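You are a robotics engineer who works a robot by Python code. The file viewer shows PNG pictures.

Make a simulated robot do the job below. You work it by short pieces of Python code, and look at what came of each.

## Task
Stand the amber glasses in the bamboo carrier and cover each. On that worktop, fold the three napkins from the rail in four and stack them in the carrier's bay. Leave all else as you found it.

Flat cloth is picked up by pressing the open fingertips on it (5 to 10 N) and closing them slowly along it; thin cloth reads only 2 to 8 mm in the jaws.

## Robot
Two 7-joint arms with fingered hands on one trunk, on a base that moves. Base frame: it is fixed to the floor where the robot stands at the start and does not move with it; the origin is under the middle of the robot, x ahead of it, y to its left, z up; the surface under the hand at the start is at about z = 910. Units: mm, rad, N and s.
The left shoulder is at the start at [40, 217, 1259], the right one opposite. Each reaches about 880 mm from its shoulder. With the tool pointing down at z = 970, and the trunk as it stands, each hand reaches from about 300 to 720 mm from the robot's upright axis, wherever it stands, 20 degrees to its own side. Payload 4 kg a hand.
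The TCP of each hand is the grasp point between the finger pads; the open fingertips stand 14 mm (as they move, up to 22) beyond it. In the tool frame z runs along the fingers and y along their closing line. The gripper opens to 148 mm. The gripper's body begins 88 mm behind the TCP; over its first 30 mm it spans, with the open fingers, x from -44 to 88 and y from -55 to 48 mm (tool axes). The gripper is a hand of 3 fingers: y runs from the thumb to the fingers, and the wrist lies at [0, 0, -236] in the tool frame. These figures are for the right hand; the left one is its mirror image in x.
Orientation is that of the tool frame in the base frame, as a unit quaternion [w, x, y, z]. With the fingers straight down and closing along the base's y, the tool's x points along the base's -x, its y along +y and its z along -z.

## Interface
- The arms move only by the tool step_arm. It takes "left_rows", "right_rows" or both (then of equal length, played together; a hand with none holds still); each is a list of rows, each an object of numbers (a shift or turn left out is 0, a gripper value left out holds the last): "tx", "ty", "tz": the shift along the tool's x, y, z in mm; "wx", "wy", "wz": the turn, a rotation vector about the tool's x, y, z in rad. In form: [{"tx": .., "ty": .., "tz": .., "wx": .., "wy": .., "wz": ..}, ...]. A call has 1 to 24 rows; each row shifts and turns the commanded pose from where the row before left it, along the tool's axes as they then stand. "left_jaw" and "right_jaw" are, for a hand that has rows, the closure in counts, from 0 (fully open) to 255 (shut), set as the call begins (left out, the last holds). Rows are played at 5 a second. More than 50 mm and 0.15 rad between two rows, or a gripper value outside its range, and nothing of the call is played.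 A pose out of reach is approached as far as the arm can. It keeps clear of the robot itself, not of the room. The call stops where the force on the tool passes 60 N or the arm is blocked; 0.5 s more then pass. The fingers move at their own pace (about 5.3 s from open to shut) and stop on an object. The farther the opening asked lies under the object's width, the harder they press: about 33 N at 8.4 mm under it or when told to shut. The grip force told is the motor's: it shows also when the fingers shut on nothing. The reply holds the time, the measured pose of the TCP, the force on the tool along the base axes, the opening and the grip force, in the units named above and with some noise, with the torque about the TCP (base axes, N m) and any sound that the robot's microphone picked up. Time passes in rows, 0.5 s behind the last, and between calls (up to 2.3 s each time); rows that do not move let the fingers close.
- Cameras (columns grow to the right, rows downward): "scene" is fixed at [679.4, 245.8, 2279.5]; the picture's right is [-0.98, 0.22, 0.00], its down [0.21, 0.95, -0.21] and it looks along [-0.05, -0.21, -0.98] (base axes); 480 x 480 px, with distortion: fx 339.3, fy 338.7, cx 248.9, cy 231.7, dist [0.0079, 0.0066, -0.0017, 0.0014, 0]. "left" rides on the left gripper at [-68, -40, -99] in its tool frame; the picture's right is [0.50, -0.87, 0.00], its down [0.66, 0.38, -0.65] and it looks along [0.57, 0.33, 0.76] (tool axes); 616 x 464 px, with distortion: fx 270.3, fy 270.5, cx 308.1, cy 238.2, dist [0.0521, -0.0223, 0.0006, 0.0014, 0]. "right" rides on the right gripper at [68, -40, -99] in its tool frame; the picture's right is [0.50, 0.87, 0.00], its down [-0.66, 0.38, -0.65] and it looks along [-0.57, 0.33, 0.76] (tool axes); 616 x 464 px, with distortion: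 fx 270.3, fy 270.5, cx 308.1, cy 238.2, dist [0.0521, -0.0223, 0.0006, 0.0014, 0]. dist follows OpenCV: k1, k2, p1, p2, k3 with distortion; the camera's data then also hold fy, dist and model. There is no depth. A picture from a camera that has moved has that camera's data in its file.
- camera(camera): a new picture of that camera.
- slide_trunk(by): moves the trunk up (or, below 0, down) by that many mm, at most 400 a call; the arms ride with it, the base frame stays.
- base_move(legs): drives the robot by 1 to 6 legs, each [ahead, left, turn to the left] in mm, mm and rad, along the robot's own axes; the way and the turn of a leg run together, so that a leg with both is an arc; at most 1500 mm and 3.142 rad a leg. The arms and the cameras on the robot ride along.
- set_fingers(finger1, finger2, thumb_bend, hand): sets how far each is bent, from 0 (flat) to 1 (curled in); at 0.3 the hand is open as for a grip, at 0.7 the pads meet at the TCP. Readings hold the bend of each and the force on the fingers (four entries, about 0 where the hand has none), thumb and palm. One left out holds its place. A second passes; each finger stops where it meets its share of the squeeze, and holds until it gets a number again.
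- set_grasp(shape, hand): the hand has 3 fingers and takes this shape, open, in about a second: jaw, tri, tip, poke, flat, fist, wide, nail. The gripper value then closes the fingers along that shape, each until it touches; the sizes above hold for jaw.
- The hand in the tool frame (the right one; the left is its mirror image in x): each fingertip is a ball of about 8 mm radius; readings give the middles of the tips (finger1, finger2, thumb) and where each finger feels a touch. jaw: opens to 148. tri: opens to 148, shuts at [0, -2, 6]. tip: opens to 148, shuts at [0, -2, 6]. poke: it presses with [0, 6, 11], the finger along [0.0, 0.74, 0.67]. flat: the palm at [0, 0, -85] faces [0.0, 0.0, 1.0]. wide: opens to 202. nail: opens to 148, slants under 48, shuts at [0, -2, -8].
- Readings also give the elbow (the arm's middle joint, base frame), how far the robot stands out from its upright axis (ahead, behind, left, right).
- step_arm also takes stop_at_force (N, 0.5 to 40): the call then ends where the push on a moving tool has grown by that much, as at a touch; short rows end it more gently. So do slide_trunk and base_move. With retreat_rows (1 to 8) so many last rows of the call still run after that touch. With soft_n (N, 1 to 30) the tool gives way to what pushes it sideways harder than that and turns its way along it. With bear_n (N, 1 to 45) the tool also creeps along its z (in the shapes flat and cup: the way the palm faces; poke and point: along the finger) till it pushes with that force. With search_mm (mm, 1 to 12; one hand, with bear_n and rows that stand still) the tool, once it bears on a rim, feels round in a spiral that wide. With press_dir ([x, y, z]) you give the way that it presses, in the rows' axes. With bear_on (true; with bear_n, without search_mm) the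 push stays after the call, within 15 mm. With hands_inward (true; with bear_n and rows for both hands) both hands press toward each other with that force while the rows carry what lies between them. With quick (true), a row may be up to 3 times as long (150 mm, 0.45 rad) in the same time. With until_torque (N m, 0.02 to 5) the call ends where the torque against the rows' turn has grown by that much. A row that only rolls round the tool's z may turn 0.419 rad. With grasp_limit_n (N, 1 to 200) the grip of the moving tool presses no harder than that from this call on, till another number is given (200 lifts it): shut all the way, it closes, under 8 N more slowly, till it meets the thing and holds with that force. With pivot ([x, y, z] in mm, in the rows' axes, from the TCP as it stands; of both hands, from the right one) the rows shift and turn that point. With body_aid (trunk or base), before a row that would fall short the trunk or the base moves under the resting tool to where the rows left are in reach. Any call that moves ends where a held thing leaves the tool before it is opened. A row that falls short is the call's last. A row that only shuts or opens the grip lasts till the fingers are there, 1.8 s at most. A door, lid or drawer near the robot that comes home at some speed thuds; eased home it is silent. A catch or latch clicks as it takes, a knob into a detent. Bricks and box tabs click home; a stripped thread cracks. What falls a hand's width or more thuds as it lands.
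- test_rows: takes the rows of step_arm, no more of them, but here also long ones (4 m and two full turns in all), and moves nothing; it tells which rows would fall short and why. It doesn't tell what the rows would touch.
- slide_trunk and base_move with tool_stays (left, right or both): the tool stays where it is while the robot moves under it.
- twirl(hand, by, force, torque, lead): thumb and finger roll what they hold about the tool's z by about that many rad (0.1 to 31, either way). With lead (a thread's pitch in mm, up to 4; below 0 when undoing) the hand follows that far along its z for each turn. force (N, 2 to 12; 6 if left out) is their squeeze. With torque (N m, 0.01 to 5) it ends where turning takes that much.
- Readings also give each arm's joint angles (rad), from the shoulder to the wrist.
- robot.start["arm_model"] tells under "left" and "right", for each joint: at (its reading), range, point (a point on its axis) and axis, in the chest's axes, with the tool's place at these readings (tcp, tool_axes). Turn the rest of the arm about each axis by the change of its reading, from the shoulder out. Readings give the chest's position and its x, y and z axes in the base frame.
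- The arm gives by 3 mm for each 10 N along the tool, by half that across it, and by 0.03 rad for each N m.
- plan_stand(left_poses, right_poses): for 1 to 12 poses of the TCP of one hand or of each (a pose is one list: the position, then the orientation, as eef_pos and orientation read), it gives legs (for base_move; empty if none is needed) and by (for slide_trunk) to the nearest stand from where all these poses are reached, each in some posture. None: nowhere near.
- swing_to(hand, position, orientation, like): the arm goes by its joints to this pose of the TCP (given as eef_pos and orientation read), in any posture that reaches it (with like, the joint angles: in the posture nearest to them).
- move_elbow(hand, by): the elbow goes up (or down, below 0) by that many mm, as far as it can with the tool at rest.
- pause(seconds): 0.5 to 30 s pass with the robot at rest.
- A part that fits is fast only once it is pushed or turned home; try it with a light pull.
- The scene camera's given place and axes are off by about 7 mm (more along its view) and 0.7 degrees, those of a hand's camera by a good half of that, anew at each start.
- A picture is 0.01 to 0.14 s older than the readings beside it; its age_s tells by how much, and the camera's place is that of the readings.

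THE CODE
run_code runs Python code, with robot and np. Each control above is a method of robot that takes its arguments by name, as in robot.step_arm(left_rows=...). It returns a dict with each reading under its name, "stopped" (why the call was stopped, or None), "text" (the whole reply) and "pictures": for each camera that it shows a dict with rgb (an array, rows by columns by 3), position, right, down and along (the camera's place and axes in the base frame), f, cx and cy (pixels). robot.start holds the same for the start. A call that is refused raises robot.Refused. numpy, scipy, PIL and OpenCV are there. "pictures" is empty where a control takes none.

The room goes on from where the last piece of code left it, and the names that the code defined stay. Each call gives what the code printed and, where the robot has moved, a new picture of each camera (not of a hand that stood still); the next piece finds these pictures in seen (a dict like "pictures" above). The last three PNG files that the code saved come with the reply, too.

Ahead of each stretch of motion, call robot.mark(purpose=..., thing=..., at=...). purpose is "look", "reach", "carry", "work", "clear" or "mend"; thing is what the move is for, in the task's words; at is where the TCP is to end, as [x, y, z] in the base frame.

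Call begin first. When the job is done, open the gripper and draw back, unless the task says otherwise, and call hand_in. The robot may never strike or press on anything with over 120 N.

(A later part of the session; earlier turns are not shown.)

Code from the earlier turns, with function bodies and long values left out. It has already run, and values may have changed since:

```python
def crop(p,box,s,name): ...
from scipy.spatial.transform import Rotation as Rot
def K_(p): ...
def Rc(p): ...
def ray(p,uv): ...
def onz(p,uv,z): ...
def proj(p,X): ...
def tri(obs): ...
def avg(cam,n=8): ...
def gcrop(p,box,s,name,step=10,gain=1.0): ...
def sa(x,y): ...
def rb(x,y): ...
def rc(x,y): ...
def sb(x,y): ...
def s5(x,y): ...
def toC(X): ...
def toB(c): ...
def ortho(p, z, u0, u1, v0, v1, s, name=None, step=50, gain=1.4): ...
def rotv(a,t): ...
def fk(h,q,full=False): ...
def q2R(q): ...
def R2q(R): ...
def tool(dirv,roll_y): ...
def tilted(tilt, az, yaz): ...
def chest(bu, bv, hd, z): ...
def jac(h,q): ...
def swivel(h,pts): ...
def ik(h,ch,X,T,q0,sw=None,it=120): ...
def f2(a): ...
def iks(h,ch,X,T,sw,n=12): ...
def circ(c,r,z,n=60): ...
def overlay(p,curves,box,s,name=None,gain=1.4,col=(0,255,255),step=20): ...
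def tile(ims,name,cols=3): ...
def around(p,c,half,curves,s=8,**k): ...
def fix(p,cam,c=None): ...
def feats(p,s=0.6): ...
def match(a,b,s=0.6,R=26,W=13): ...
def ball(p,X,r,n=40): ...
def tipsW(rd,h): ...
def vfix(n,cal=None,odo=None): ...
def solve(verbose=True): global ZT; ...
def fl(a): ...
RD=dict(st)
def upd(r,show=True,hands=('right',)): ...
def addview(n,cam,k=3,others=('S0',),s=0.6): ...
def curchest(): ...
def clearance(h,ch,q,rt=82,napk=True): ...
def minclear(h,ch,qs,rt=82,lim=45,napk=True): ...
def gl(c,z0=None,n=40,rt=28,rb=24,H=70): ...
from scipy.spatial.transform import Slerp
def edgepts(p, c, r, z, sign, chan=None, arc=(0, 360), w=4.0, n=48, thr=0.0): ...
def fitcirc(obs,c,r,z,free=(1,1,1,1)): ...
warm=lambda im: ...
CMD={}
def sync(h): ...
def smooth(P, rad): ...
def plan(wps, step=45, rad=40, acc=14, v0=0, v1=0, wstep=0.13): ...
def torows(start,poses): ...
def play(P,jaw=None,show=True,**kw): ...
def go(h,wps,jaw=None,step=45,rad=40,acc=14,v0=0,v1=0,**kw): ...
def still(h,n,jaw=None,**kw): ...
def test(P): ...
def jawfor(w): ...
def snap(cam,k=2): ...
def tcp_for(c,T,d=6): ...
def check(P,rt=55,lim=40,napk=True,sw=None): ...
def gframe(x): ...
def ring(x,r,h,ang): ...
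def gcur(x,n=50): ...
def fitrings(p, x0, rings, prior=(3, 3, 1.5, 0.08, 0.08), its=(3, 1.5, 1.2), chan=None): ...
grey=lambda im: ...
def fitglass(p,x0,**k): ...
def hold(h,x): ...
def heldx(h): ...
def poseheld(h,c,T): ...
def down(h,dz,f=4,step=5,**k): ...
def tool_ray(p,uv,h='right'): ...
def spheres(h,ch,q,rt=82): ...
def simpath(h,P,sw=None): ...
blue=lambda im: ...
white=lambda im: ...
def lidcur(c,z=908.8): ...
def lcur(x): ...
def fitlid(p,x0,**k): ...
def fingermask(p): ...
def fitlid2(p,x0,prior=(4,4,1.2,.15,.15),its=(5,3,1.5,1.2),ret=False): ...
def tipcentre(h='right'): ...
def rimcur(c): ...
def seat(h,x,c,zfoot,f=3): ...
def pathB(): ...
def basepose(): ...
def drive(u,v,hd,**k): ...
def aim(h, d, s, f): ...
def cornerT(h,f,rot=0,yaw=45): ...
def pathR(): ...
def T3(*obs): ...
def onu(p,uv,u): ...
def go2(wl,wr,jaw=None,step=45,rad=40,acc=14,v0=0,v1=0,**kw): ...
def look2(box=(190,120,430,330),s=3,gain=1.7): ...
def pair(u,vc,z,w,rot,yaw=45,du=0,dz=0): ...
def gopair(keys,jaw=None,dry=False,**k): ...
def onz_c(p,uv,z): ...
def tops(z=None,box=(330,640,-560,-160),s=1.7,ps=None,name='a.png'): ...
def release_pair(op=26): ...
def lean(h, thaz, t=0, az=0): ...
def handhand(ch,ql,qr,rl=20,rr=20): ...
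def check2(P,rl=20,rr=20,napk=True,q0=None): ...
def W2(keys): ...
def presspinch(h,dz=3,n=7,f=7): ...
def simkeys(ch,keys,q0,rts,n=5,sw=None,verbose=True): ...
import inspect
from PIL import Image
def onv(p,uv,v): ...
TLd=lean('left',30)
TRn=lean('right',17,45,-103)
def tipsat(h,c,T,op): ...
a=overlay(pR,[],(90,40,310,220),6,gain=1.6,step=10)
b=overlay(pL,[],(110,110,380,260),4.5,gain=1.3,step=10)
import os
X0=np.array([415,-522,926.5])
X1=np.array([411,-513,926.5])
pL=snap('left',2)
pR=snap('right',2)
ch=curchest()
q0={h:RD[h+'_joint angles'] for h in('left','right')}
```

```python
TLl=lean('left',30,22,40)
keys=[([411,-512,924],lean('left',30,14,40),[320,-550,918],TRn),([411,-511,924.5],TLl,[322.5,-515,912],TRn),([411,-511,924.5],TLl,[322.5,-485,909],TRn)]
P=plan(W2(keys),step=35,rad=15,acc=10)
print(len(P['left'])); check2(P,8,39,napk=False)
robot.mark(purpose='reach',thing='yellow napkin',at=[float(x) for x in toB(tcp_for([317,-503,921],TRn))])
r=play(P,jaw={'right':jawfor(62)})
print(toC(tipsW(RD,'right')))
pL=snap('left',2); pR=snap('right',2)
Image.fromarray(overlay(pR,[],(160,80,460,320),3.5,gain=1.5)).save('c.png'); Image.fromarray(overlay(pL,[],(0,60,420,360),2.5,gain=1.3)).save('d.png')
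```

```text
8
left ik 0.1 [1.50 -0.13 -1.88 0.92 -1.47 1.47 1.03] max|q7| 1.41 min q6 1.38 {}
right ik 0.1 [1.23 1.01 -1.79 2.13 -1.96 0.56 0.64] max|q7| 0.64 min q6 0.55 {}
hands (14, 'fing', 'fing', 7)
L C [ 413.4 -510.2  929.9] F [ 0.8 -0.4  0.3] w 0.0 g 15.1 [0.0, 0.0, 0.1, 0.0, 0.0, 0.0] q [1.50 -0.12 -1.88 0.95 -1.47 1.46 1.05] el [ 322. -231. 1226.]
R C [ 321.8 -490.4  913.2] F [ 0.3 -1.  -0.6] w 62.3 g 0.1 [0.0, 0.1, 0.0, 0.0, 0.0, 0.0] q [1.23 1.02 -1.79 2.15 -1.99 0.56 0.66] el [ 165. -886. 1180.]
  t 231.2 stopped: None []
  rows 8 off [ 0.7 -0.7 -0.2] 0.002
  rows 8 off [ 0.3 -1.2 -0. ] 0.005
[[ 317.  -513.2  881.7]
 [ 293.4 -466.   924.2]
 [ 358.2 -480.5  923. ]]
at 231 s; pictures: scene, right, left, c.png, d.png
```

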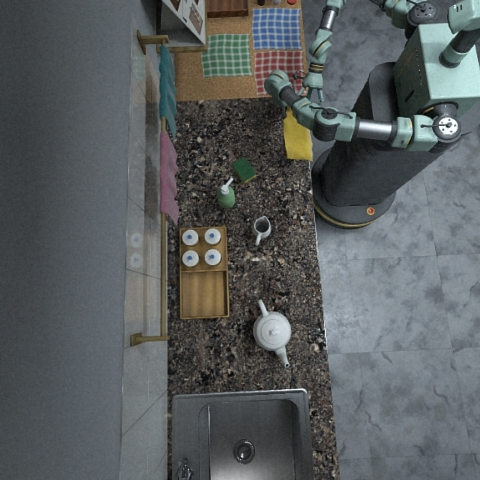

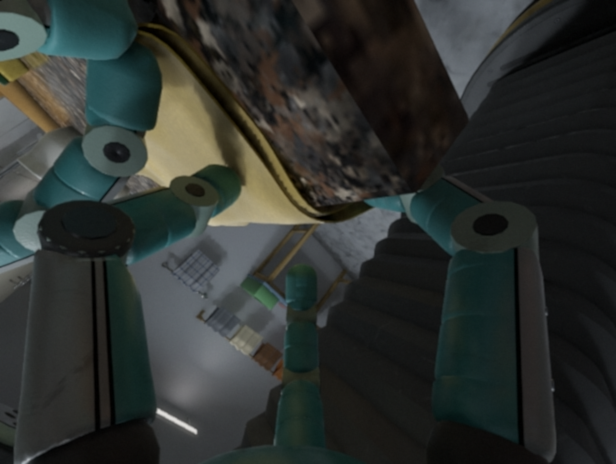

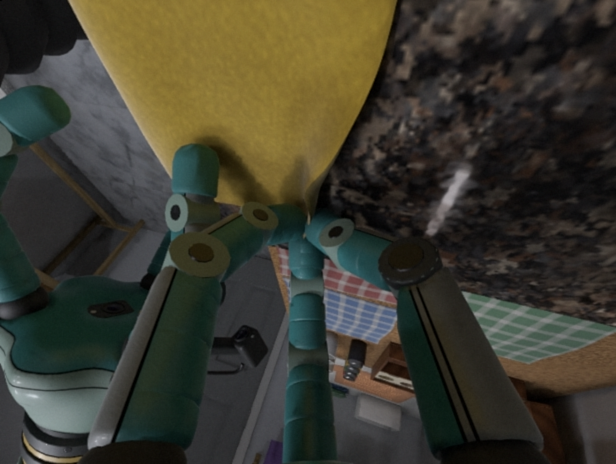

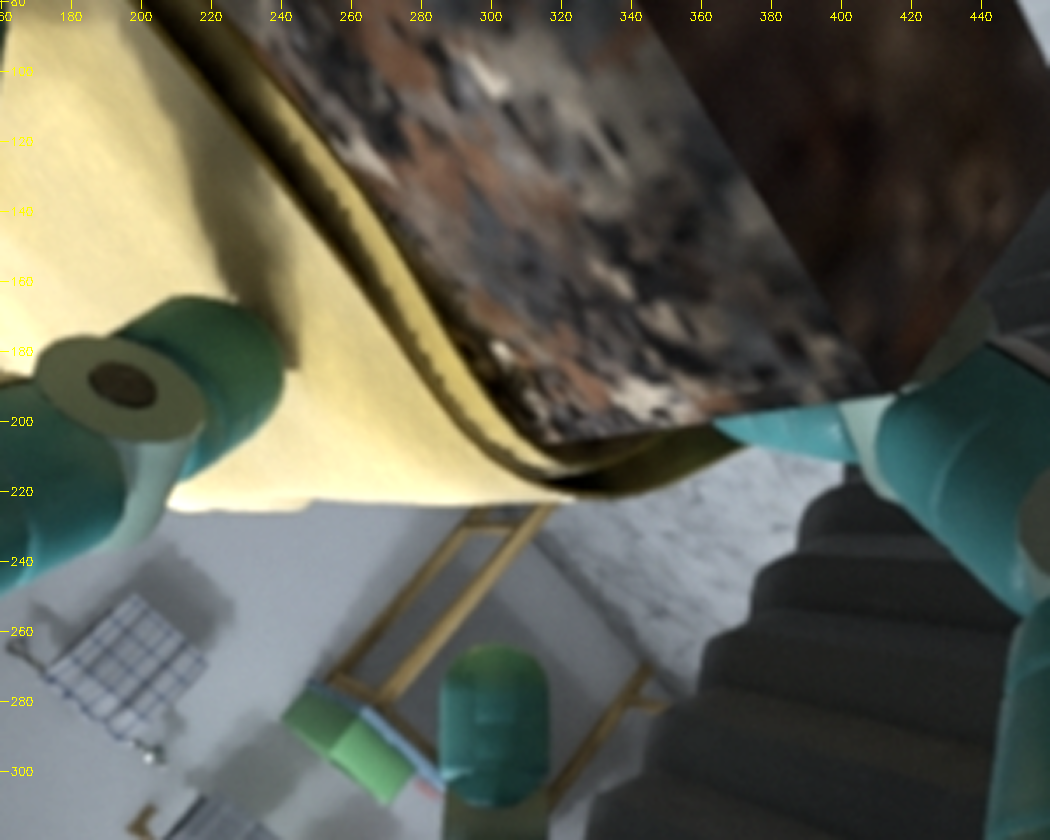

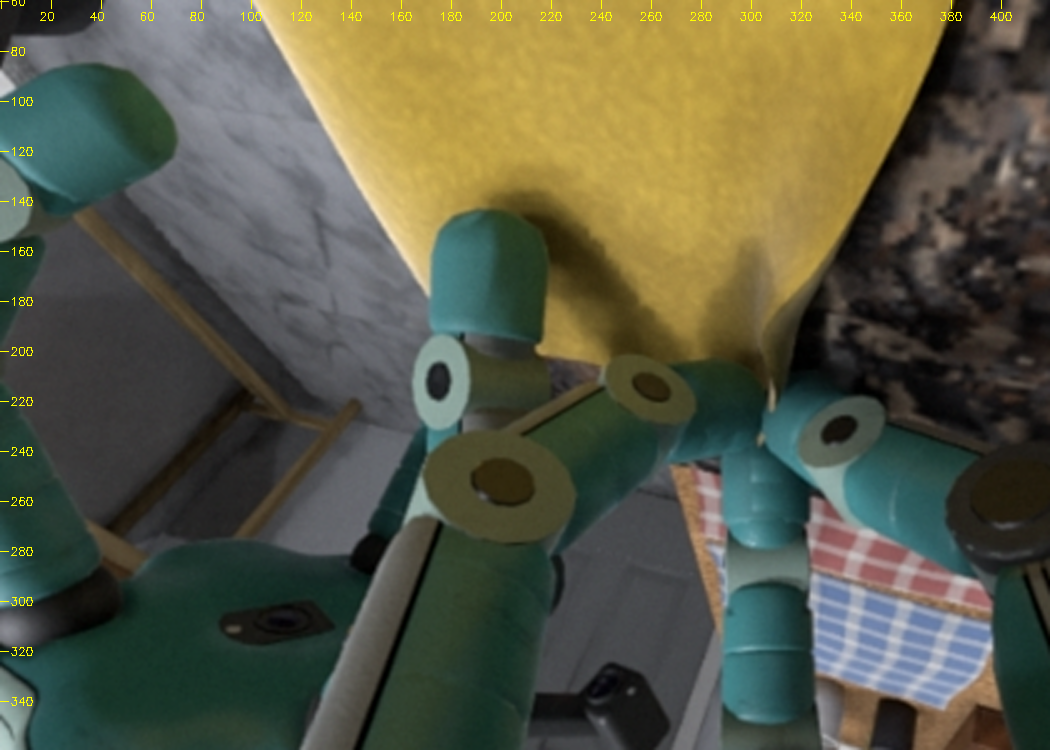

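```python
print(toC(pR['position']))
for X in [(302,-513,885),(310,-514,888.5),(317,-513.2,881.7),(317,-513.2,890),(333,-520,908.6),(333,-500,908.6),(333,-556,908.6)]: print(X,proj(pR,toB(X)))
for uv in [(260,152),(280,183),(300,210),(320,220),(340,219),(360,212),(374,207),(340,210),(320,215)]: print(uv,onv(pR,uv,-514), onv(pR,uv,-508))
print(toC(onz(pR,(260,132),910)),toC(onz(pR,(280,165),910)),toC(onz(pR,(300,198),910)),toC(onz(pL,(225,204),913)))
Image.fromarray(overlay(pR,[],(290,170,430,250),8,gain=2.2,step=10)).save('c.png')
```

```text
[ 365.2 -602.1  952.1]
(302, -513, 885) [389.5 217. ]
(310, -514, 888.5) [377.5 209.5]
(317, -513.2, 881.7) [376.1 186.9]
(317, -513.2, 890) [365.6 200.1]
(333, -520, 908.6) [325.9 201.4]
(333, -500, 908.6) [300.  205.1]
(333, -556, 908.6) [407.6 189.7]
(260, 152) [ 360.1 -514.   912.9] [ 359.7 -508.   910.3]
(280, 183) [ 348.2 -514.   914.8] [ 347.1 -508.   912.3]
(300, 210) [ 336.2 -514.   915.9] [ 334.2 -508.   913.4]
(320, 220) [ 327.5 -514.   912.4] [ 325.  -508.   909.7]
(340, 219) [ 321.2 -514.   905.5] [ 318.2 -508.   902.3]
(360, 212) [ 316.  -514.   896.2] [ 312.7 -508.   892.4]
(374, 207) [ 312.2 -514.   889.2] [ 308.5 -508.   884.9]
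(340, 210) [ 323.7 -514.   902.9] [ 320.9 -508.   899.6]
(320, 215) [ 328.9 -514.   911. ] [ 326.4 -508.   908.2]
[ 364.6 -517.6  910. ] [ 352.4 -513.2  910. ] [ 337.4 -507.9  910. ] [ 358.9 -516.9  913. ]
at 231 s; pictures: c.png
```

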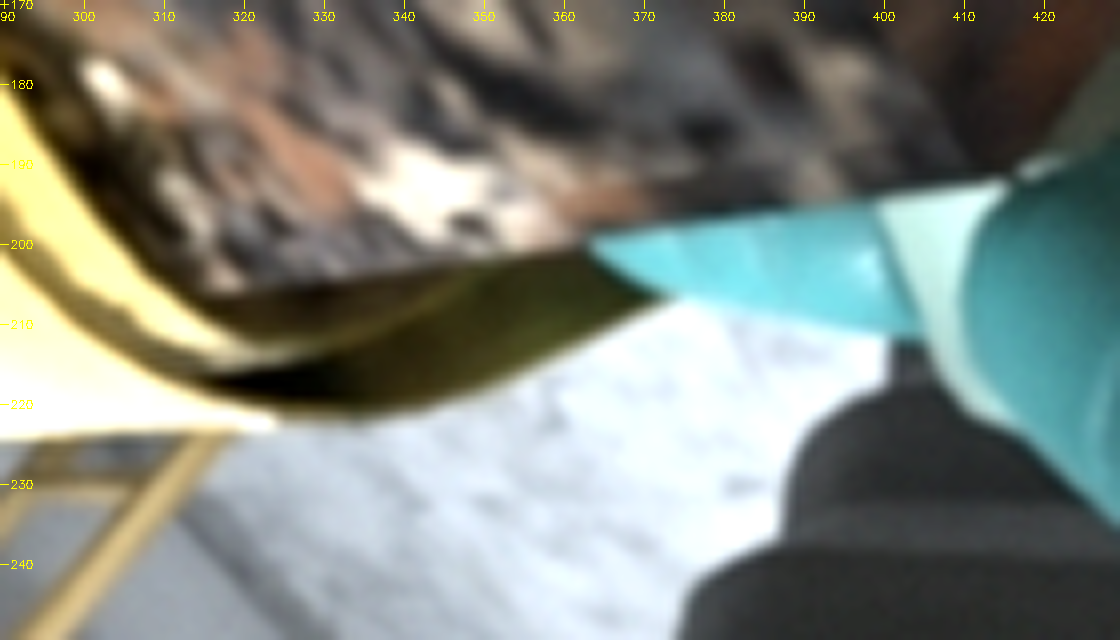

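```python
def rotC(axis,deg): return rotv(toB(np.array(axis,float)),np.radians(deg))
XR,TR0=CMD['right']; th=toB([358.2,-479.4,923.])
Rr=rotC([0,-1,0],9)
TR1=Rr@TR0; XR1=th+Rr@(XR-th)+toB([-3.5,0,0])
print(tipsat('right',toC(XR1),TR1,62))
robot.mark(purpose='reach',thing='yellow napkin',at=[float(x) for x in XR1])
XL1=toB(tcp_for([418,-512,923.5],TLl))
P=plan({'left':[(XL1,TLl)],'right':[(XR1,TR1)]},step=20,acc=8); print(len(P['left'])); check2(P,8,39,napk=False)
r=play(P); print(toC(tipsW(RD,'right')))
pL=snap('left',2); pR=snap('right',2)
Image.fromarray(overlay(pR,[],(260,150,440,260),6.5,gain=2.0,step=10)).save('c.png')
```

```text
[[ 319.8 -511.9  875.4]
 [ 290.  -464.   912.5]
 [ 355.  -479.2  922.8]]
4
left ik 0.1 [1.49 -0.15 -1.88 0.86 -1.47 1.49 0.98] max|q7| 1.02 min q6 1.47 {}
right ik 0.1 [1.12 1.04 -1.73 2.19 -2.32 0.52 0.82] max|q7| 0.82 min q6 0.52 {}
hands (15, 'fing', 'fing', 0)
L C [ 420.3 -511.4  929.2] F [ 0.7 -0.7  0.9] w 0.0 g 15.0 [0.0, 0.0, 0.1, 0.1, 0.0, 0.0] q [1.50 -0.14 -1.88 0.89 -1.47 1.49 1.00] el [ 320. -238. 1224.]
R C [ 320.2 -490.4  907.5] F [ 1.4 -1.   0. ] w 62.3 g 0.0 [0.0, 0.0, 0.0, 0.0, 0.0, 0.0] q [1.12 1.04 -1.73 2.21 -2.34 0.52 0.84] el [ 148. -892. 1163.]
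  t 232.4 stopped: None []
  rows 4 off [ 0.6 -0.8  0.1] 0.002
  rows 4 off [ 0.2 -1.2 -0.1] 0.002
[[ 320.4 -513.   875.6]
 [ 290.3 -466.1  914. ]
 [ 354.6 -480.5  923. ]]
at 232 s; pictures: scene, right, left, c.png
```

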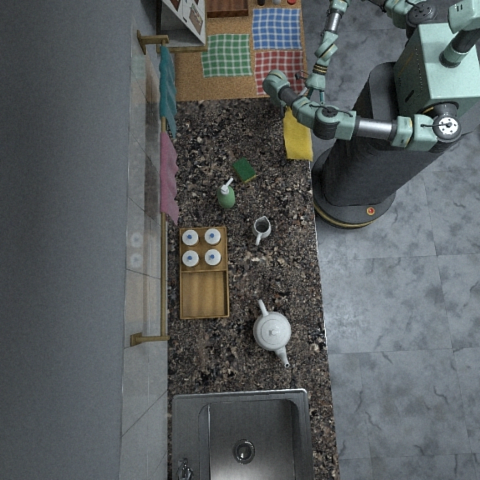

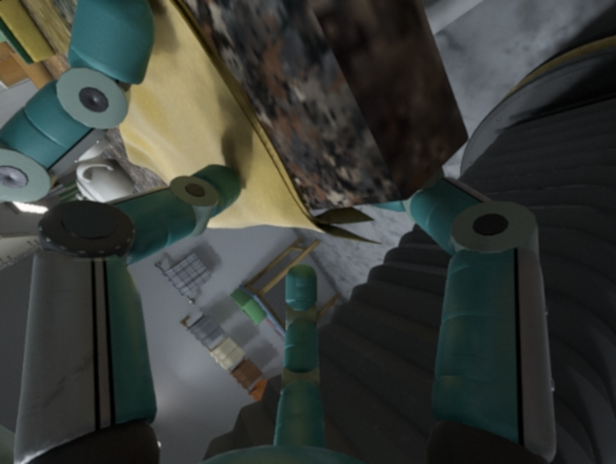

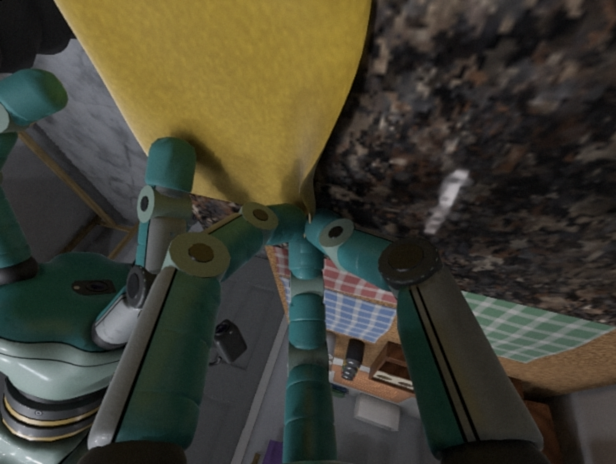

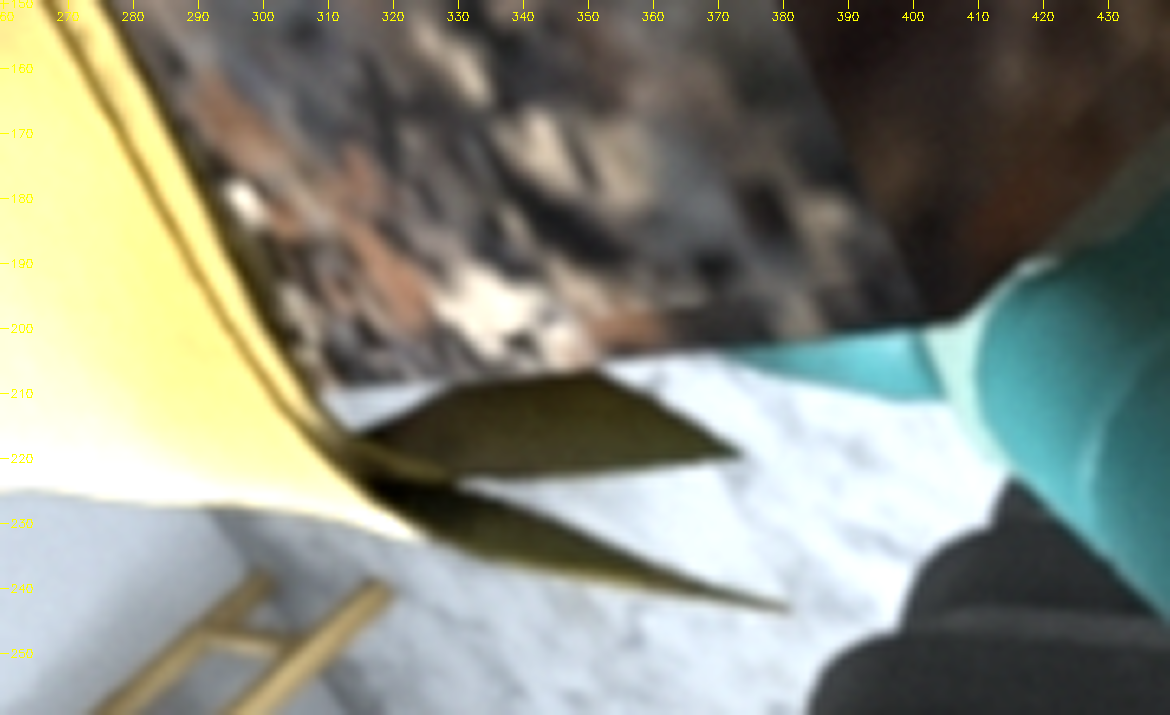

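```python
print(toC(pR['position']))
for uv in [(373,219),(381,243),(351,207),(330,223),(315,219)]: print(uv,[onv(pR,uv,v) for v in (-516,-511,-500,-490)])
print(toC(onz(pR,(290,180),910.5)),toC(onz(pR,(305,207),910.5)))
```

```text
[ 357.2 -602.1  952.3]
(373, 219) [array([ 311.7, -516. ,  887.1]), array([ 309. , -511. ,  883.3]), array([ 303.2, -500. ,  875. ]), array([ 297.9, -490. ,  867.5])]
(381, 243) [array([ 300.7, -516. ,  889.5]), array([ 297.4, -511. ,  885.8]), array([ 290.2, -500. ,  877.8]), array([ 283.6, -490. ,  870.5])]
(351, 207) [array([ 322.3, -516. ,  893.7]), array([ 320.3, -511. ,  890.3]), array([ 315.9, -500. ,  882.8]), array([ 311.8, -490. ,  876. ])]
(330, 223) [array([ 323.2, -516. ,  905.5]), array([ 321.2, -511. ,  902.8]), array([ 316.8, -500. ,  896.8]), array([ 312.9, -490. ,  891.4])]
(315, 219) [array([ 328.3, -516. ,  910. ]), array([ 326.6, -511. ,  907.5]), array([ 322.9, -500. ,  902.1]), array([ 319.6, -490. ,  897.2])]
[ 345.2 -516.7  910.5] [ 334.1 -515.4  910.5]
at 232 s; pictures: none, as the robot has not moved
```

```python
F1=[(321.6,-509,877),(322,-507,881),(322,-506.5,886),(321.6,-506.5,891),(321,-506.5,896),(320,-506.5,901),(318.5,-506.5,906),(317,-506.5,910.5),(316,-506.5,914),(315,-506.5,917),(315,-506.5,918),(315,-506.5,918)]
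sl=Slerp([0,1],Rot.from_matrix([TR1,TRn])); rows=[]
for k,f in enumerate(F1,1):
    op=max(0,56.4-5.6*k); T=sl(np.clip((k-3)/7,0,1)).as_matrix()
    t=tipsat('right',[0,0,0],T,op); X=np.array(f)-t[0]; t=t+X
    print(k,round(op),t[0],t[1],t[2]); rows.append((toB(X),T))
robot.mark(purpose='reach',thing='yellow napkin',at=[float(x) for x in rows[-1][0]])
r=play({'right':rows},jaw=255,grasp_limit_n=15); print(toC(tipsW(RD,'right')))
pL=snap('left',2); pR=snap('right',2)
Image.fromarray(overlay(pR,[],(180,100,440,300),4.5,gain=1.6,step=20)).save('c.png')
```

```text
1 51 [ 321.6 -509.   877. ] [ 296.1 -468.   908.8] [ 351.8 -481.   917.6]
2 45 [ 322. -507.  881.] [ 298.6 -469.4  910.2] [ 349.6 -481.3  918.2]
3 40 [ 322.  -506.5  886. ] [ 300.8 -472.4  912.5] [ 347.1 -483.2  919.8]
4 34 [ 321.6 -506.5  891. ] [ 303.  -475.8  915.2] [ 344.9 -485.5  920.9]
5 28 [ 321.  -506.5  896. ] [ 305.  -479.2  917.9] [ 342.2 -487.9  922.1]
6 23 [ 320.  -506.5  901. ] [ 306.5 -482.7  920.4] [ 339.1 -490.2  923.4]
7 17 [ 318.5 -506.5  906. ] [ 307.3 -486.1  922.9] [ 335.2 -492.6  924.8]
8 12 [ 317.  -506.5  910.5] [ 308.  -489.6  924.7] [ 331.3 -494.9  925.8]
9 6 [ 316.  -506.5  914. ] [ 309.1 -493.   925.5] [ 327.6 -497.3  925.9]
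10 0 [ 315.  -506.5  917. ] [ 310.  -496.4  925.7] [ 323.9 -499.6  925.7]
11 0 [ 315.  -506.5  918. ] [ 310.2 -496.7  926.5] [ 323.7 -499.8  926.5]
12 0 [ 315.  -506.5  918. ] [ 310.2 -496.7  926.5] [ 323.7 -499.8  926.5]
R C [ 315.6 -506.4  927.4] F [ 0.9 -0.3 -0.6] w 0.0 g 8.4 [0.0, 0.1, 0.0, 0.0, 0.0, 0.1] q [1.28 1.07 -1.82 2.19 -1.92 0.56 0.61] el [ 151. -897. 1196.]
  t 235.4 stopped: None []
  rows 12 off [ 0.2 -1.3 -0.5] 0.005
[[ 315.  -508.3  912.9]
 [ 312.5 -496.5  924.7]
 [ 322.6 -500.1  925.1]]
at 236 s; pictures: scene, right, c.png
```

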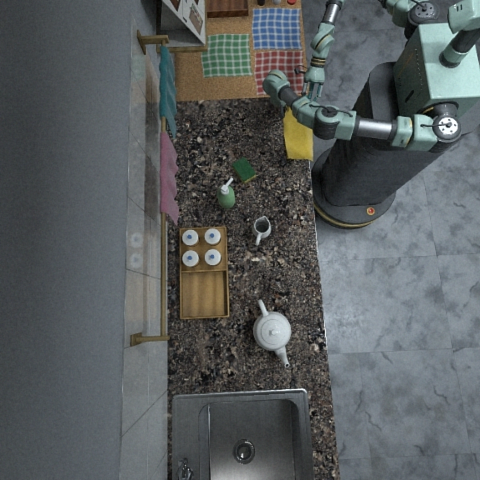

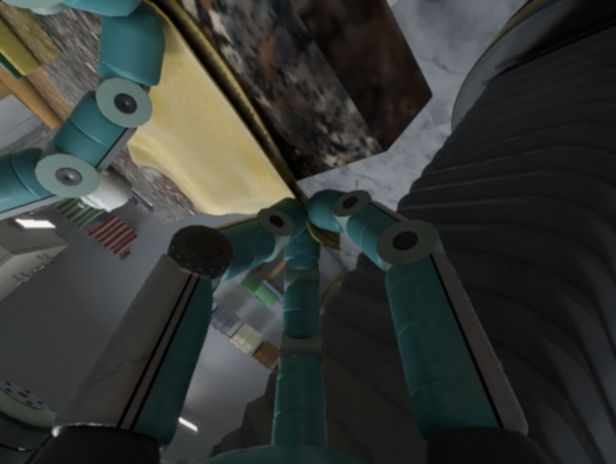

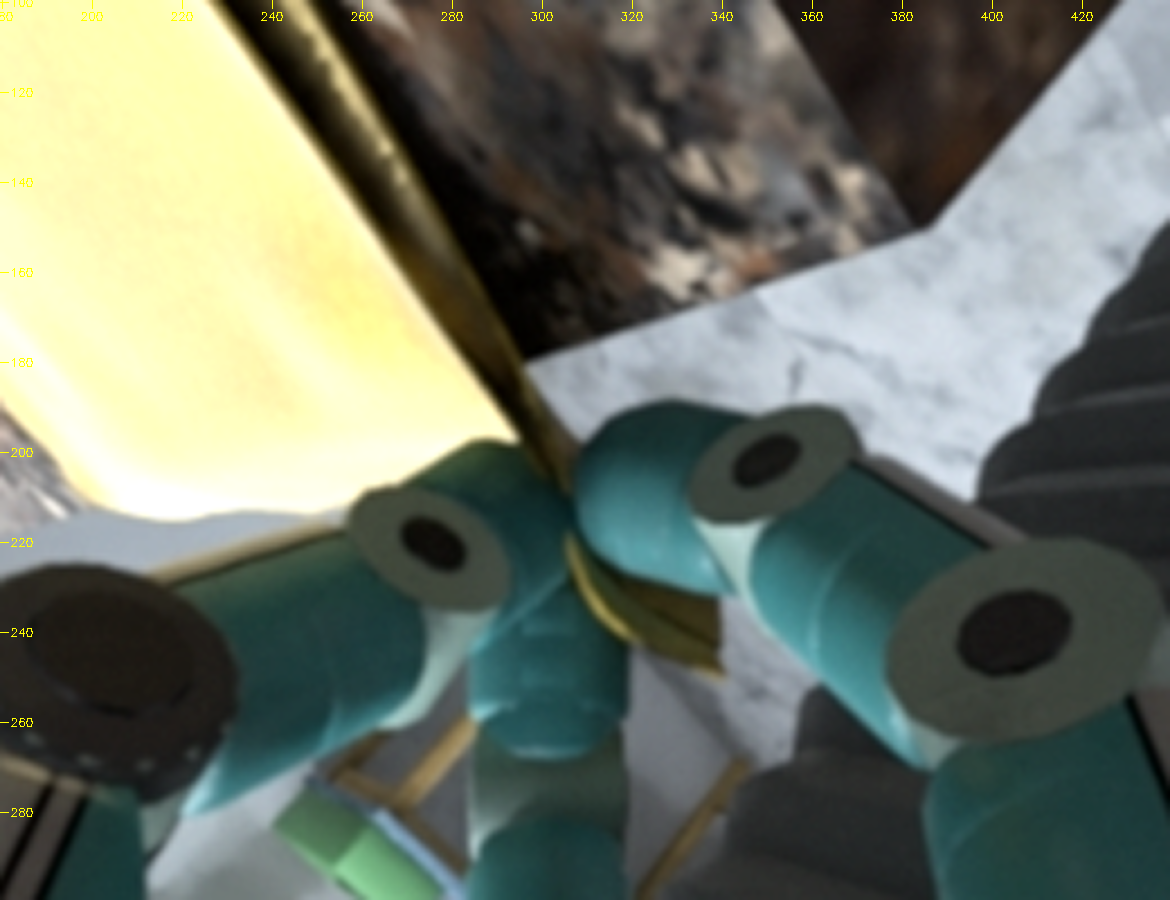

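```python
keys=[([418,-484,968],lean('left',30,22,43),[317,-477,968],lean('right',19,39,-109)),
      ([418,-395,1028],lean('left',30,24,55),[317,-392,1028],lean('right',30,22,-130)),
      ([418,-305,995],lean('left',30,27,62),[317,-304,995],lean('right',34,14,-145)),
      ([418,-263,941],lean('left',30,28,65),[317,-263,941],lean('right',35,12,-150))]
P=plan(W2(keys),step=30,rad=40,acc=8); print(len(P['left'])); check2(P,8,8,napk=False); print(test(P))
print([ (toC(x[0]+6*x[1][:,2]).round()) for x in P['right']])
```

```text
15
left ik 0.2 [1.52 0.62 -1.83 1.52 -1.47 1.29 0.88] max|q7| 1.11 min q6 1.29 {}
right ik 0.2 [1.61 -0.04 -1.89 1.85 -2.25 1.45 0.94] max|q7| 1.02 min q6 0.58 {}
hands (26, 'fing', 'fing', 12)
every row is in reach
left fingertips at the last pose, as now bent (base frame): [[358.0, -325.0, 941.0], [364.0, -338.0, 945.0], [371.0, -331.0, 939.0]]
right fingertips at the last pose, as now bent (base frame): [[267.0, -326.0, 937.0], [261.0, -311.0, 939.0], [271.0, -313.0, 940.0]]
[array([ 316., -499.,  927.]), array([ 316., -494.,  937.]), array([ 317., -485.,  952.]), array([ 317., -469.,  971.]), array([ 317., -450.,  987.]), array([ 317., -428., 1003.]), array([ 317., -404., 1016.]), array([ 317., -377., 1019.]), array([ 317., -351., 1012.]), array([ 317., -325., 1002.]), array([ 317., -302.,  987.]), array([ 317., -284.,  968.]), array([ 317., -273.,  954.]), array([ 317., -266.,  944.]), array([ 317., -263.,  941.])]
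at 236 s; pictures: scene
```

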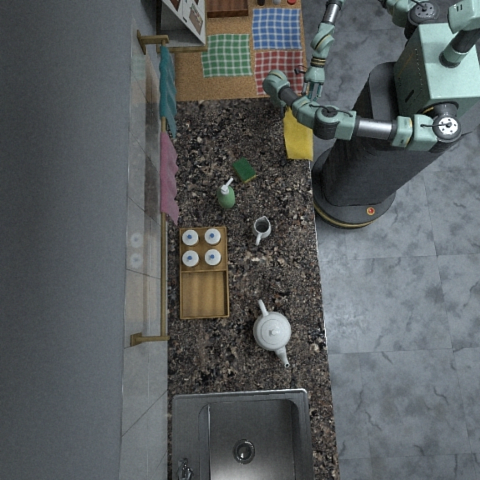

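```python
robot.mark(purpose='work',thing='yellow napkin',at=[float(x) for x in P['left'][-1][0]])
r=play(P)
pL=snap('left',2); pR=snap('right',2); pS=snap('scene',2)
tops(box=(280,500,-460,-180),s=2.6)
```

```text
L C [ 419.9 -261.3  946.6] F [ 1.2 -1.   1. ] w 0.0 g 14.8 [0.0, 0.1, 0.0, 0.0, 0.1, 0.0] q [1.52 0.62 -1.82 1.53 -1.48 1.29 0.90] el [ 277.   32. 1237.]
R C [ 316.4 -264.6  946.5] F [-0.1  0.5 -0.5] w 0.0 g 15.2 [0.0, 0.0, 0.0, 0.0, 0.0, 0.1] q [1.62 -0.04 -1.89 1.87 -2.27 1.45 0.96] el [ 326. -549. 1269.]
  t 240.2 stopped: None []
  rows 15 off [ 0.7 -0.9  0.3] 0.001
  rows 15 off [ 0.5 -1.  -0.4] 0.006
at 240 s; pictures: scene, right, left, a.png
```

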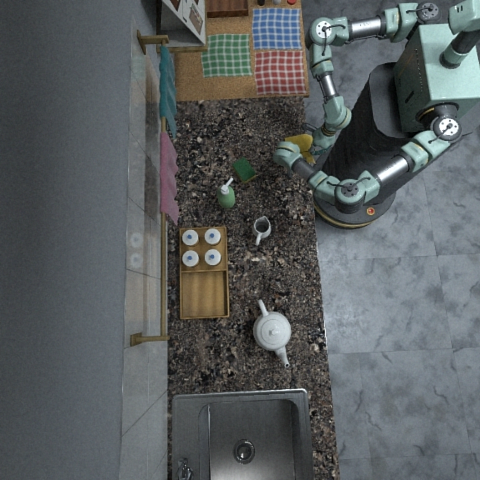

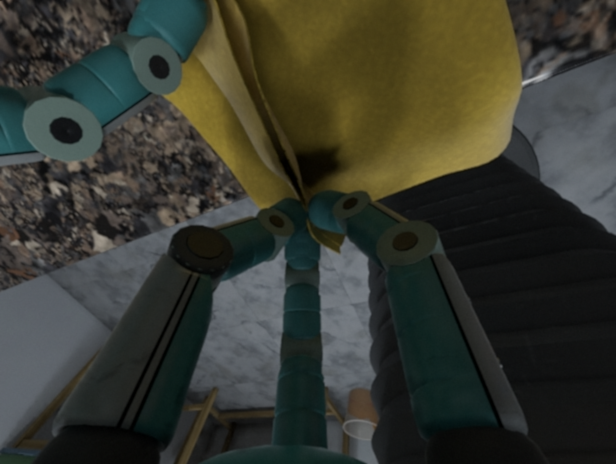

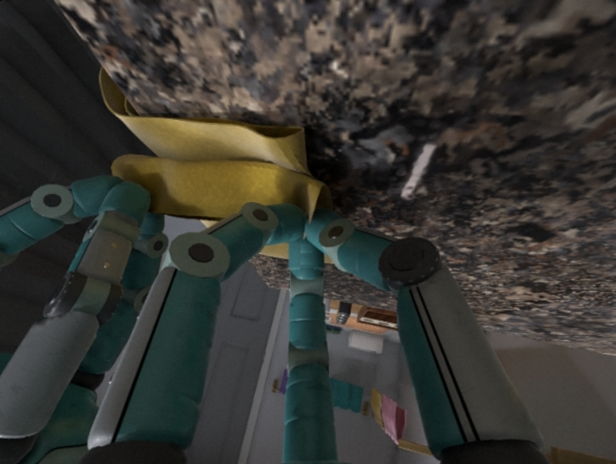

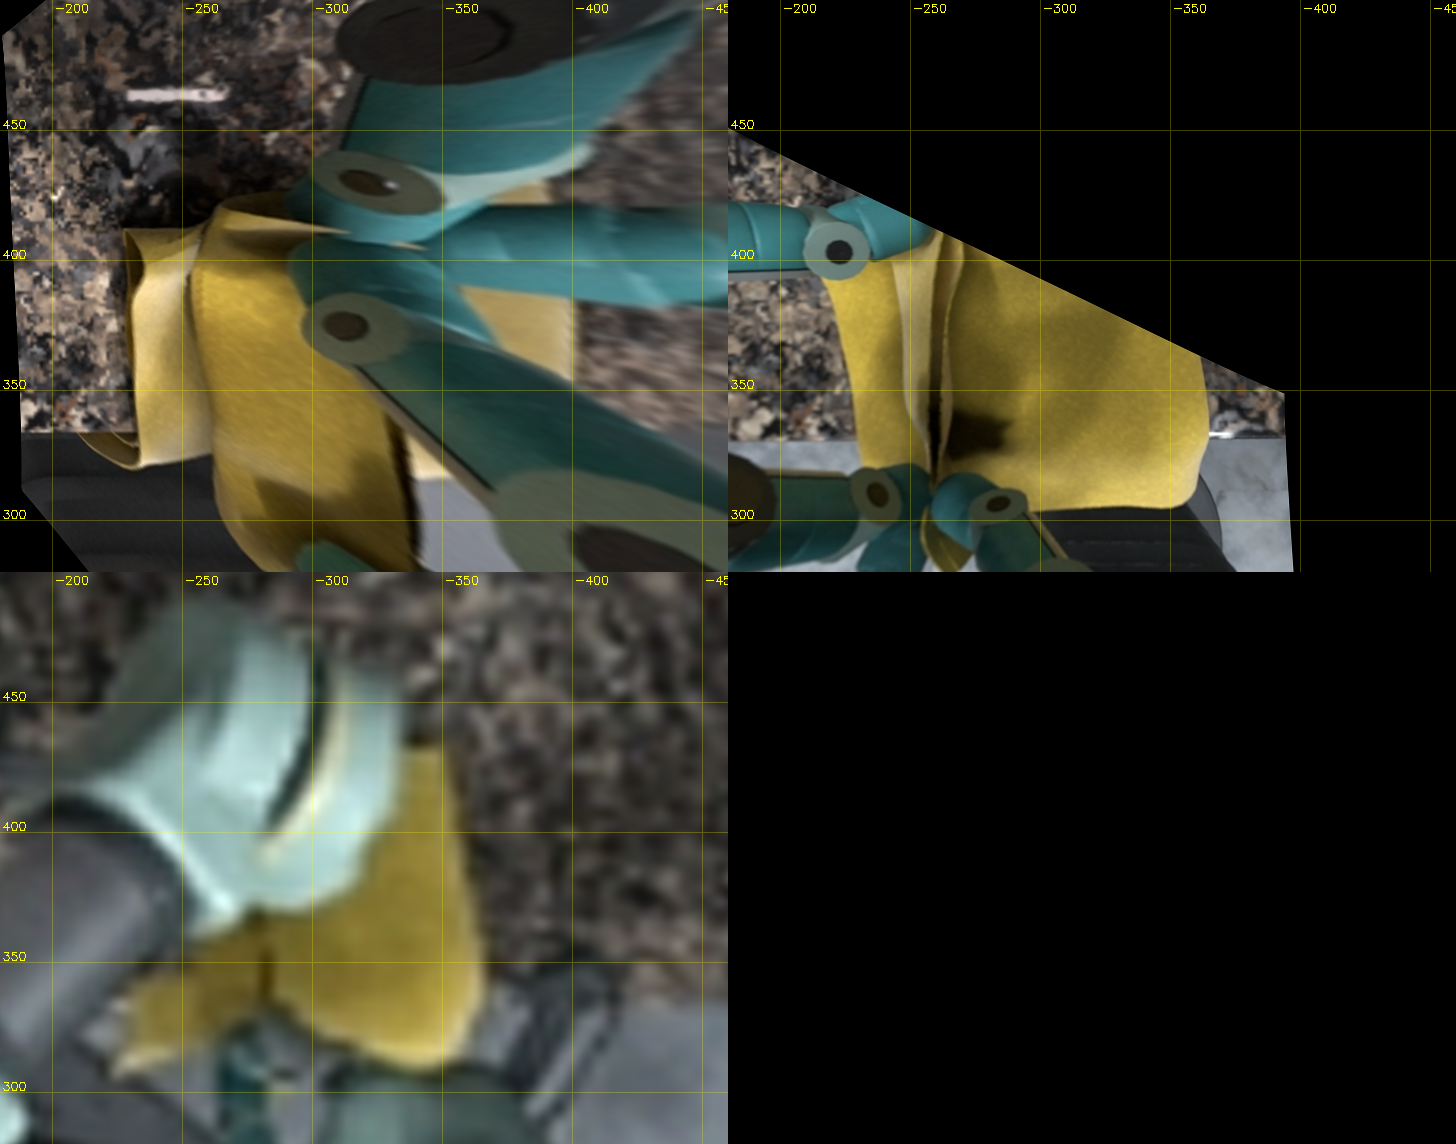

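```python
Image.fromarray(overlay(pL,[],(70,50,370,280),4.5,gain=1.7,step=10)).save('c.png')
Image.fromarray(overlay(pR,[],(130,0,560,280),3.2,gain=1.7,step=20)).save('d.png')
print(toC(pL['position']),toC(pR['position']))
for uv in [(304,127),(275,137),(245,124),(190,120),(135,116),(120,117),(105,102),(101,69),(128,102)]: print(uv,[onv(pL,uv,v) for v in (-228,-235)],toC(onz(pL,uv,910)))
for uv in [(166,97),(215,155),(255,205)]: print(uv,toC(onz(pR,uv,912)))
for uv in [(505,0),(522,80),(510,140),(495,158)]: print(uv,toC(onz(pR,uv,922)))
```

```text
[ 435.9 -143.7  996.3] [ 368.4 -312.4 1050.3]
(304, 127) [array([ 412.2, -228. ,  909.9]), array([ 410.2, -235. ,  902.7])] [ 412.2 -227.9  910. ]
(275, 137) [array([ 401.5, -228. ,  917.1]), array([ 398.6, -235. ,  910.6])] [ 398.4 -235.6  910. ]
(245, 124) [array([ 387. , -228. ,  912.2]), array([ 382.9, -235. ,  905.2])] [ 385.7 -230.2  910. ]
(190, 120) [array([ 362.6, -228. ,  913.9]), array([ 356.5, -235. ,  907. ])] [ 359.1 -232.   910. ]
(135, 116) [array([ 337.5, -228. ,  915.7]), array([ 329.3, -235. ,  909. ])] [ 330.6 -234.   910. ]
(120, 117) [array([ 331.1, -228. ,  917.4]), array([ 322.4, -235. ,  910.8])] [ 321.4 -235.9  910. ]
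(105, 102) [array([ 319.7, -228. ,  909.8]), array([ 310.1, -235. ,  902.7])] [ 320.  -227.8  910. ]
(101, 69) [array([ 306.1, -228. ,  889. ]), array([ 295.4, -235. ,  880.1])] [ 331.5 -211.5  910. ]
(128, 102) [array([ 330.3, -228. ,  908.1]), array([ 321.6, -235. ,  900.8])] [ 332.6 -226.2  910. ]
(166, 97) [ 391.4 -218.3  912. ]
(215, 155) [ 358.4 -225.2  912. ]
(255, 205) [ 324.4 -231.1  912. ]
(505, 0) [ 363.4 -357.5  922. ]
(522, 80) [ 337.1 -361.   922. ]
(510, 140) [ 316.2 -356.   922. ]
(495, 158) [ 310.6 -350.4  922. ]
at 240 s; pictures: c.png, d.png
```

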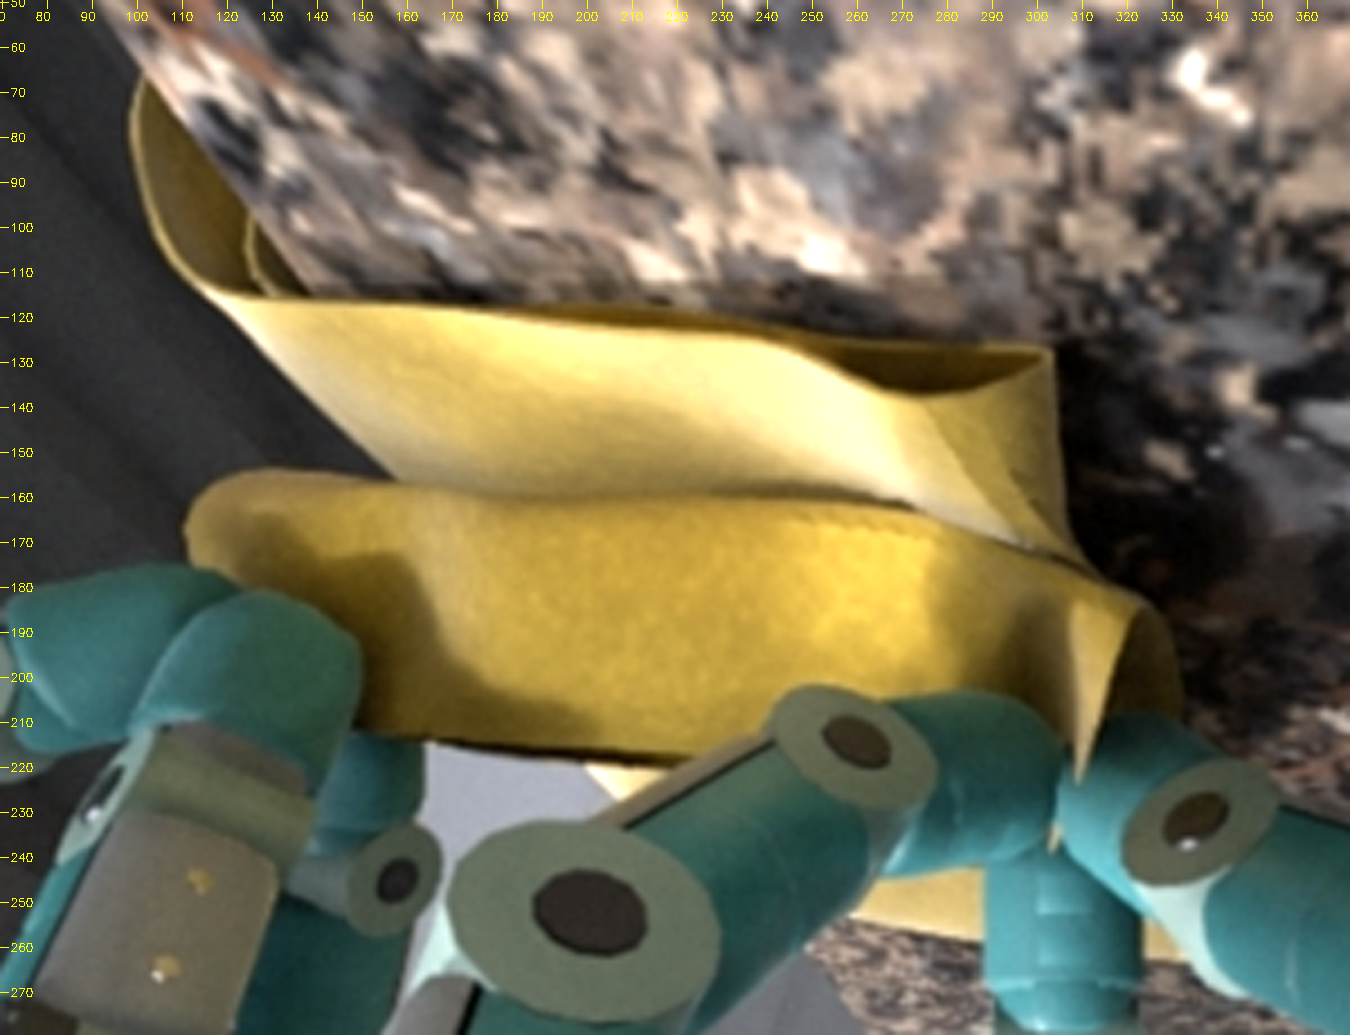

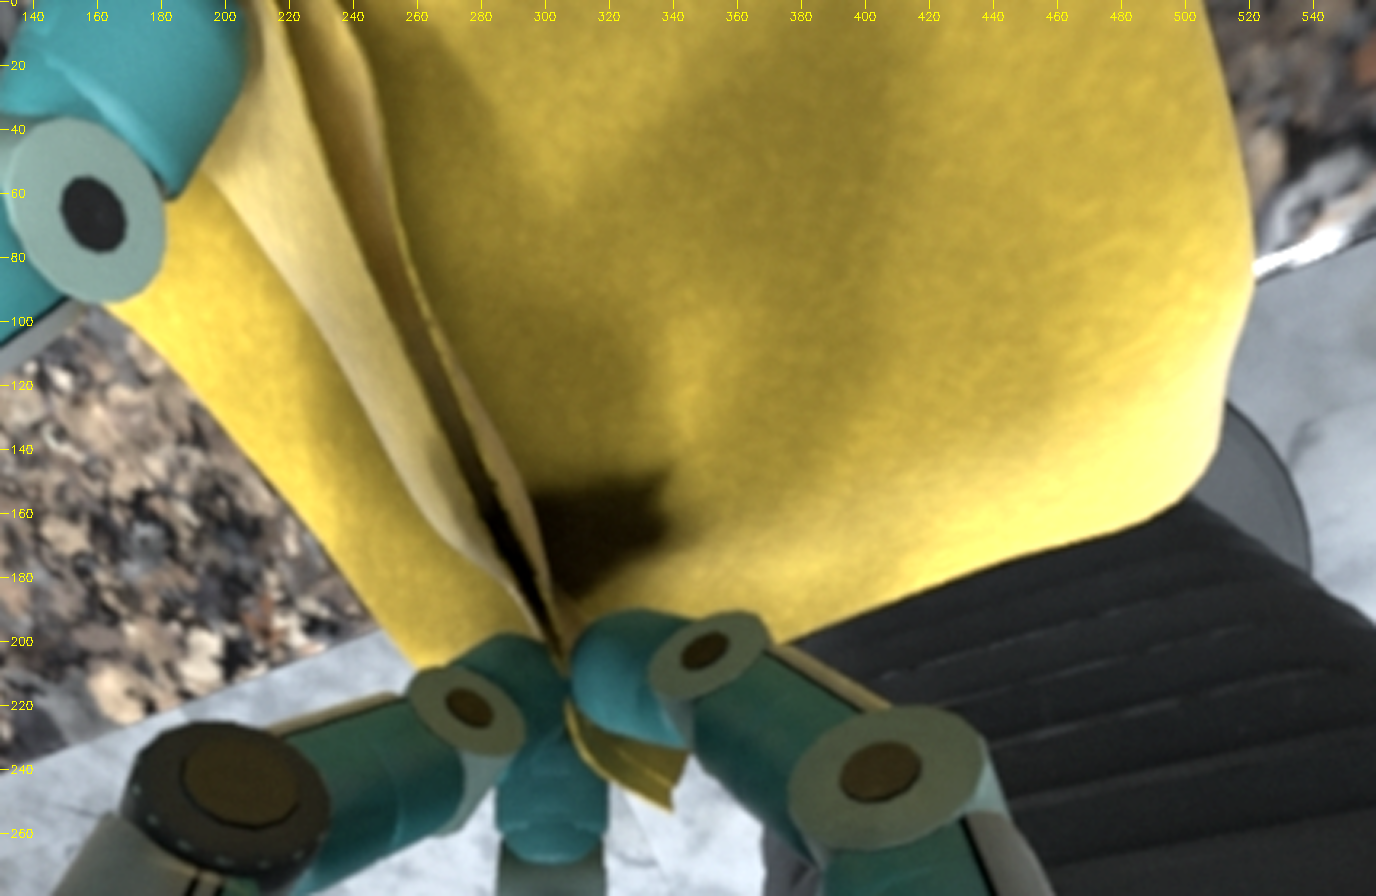

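```python
pS=snap('scene',6)
im=ortho(pS,915,440,950,120,640,1.8,gain=1.3); Image.fromarray(im).save('c.png')
gcrop(pS,(170,255,320,380),7,'d.png',10,1.2)
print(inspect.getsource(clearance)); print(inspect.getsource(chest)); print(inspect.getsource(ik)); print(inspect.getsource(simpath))
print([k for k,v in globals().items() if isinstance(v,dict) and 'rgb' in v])
```

```text
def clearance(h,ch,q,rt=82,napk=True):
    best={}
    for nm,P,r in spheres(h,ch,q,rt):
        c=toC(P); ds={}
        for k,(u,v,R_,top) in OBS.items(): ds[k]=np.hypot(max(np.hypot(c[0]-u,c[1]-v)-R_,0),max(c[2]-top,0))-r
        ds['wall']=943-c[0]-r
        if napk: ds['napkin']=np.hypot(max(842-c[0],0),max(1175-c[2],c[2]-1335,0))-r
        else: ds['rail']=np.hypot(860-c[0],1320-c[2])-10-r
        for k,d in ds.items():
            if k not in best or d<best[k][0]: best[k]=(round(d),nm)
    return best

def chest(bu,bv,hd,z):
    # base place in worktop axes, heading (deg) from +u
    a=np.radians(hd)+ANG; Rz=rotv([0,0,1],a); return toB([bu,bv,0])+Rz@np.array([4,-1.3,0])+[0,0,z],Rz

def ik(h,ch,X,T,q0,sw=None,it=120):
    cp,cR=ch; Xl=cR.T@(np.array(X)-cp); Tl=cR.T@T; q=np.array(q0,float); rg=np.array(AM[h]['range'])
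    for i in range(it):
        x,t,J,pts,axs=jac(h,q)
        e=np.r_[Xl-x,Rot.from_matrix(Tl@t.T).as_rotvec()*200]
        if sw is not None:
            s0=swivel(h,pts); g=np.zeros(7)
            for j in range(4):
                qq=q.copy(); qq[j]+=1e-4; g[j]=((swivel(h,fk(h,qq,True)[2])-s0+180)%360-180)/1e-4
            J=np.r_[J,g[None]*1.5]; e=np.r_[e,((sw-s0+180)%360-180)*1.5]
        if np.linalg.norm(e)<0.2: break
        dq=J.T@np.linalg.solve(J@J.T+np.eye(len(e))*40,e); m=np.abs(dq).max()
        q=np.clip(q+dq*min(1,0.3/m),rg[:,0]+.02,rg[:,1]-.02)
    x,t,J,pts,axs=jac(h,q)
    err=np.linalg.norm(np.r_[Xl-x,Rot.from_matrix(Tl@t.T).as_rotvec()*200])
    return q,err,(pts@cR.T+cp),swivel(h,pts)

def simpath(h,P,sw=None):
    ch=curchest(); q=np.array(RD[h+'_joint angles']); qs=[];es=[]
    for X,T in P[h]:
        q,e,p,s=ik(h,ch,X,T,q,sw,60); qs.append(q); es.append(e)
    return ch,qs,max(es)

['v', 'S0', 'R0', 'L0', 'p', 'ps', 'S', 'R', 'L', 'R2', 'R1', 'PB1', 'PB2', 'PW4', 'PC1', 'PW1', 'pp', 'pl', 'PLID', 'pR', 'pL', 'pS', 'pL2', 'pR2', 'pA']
at 240 s; pictures: c.png, d.png
```

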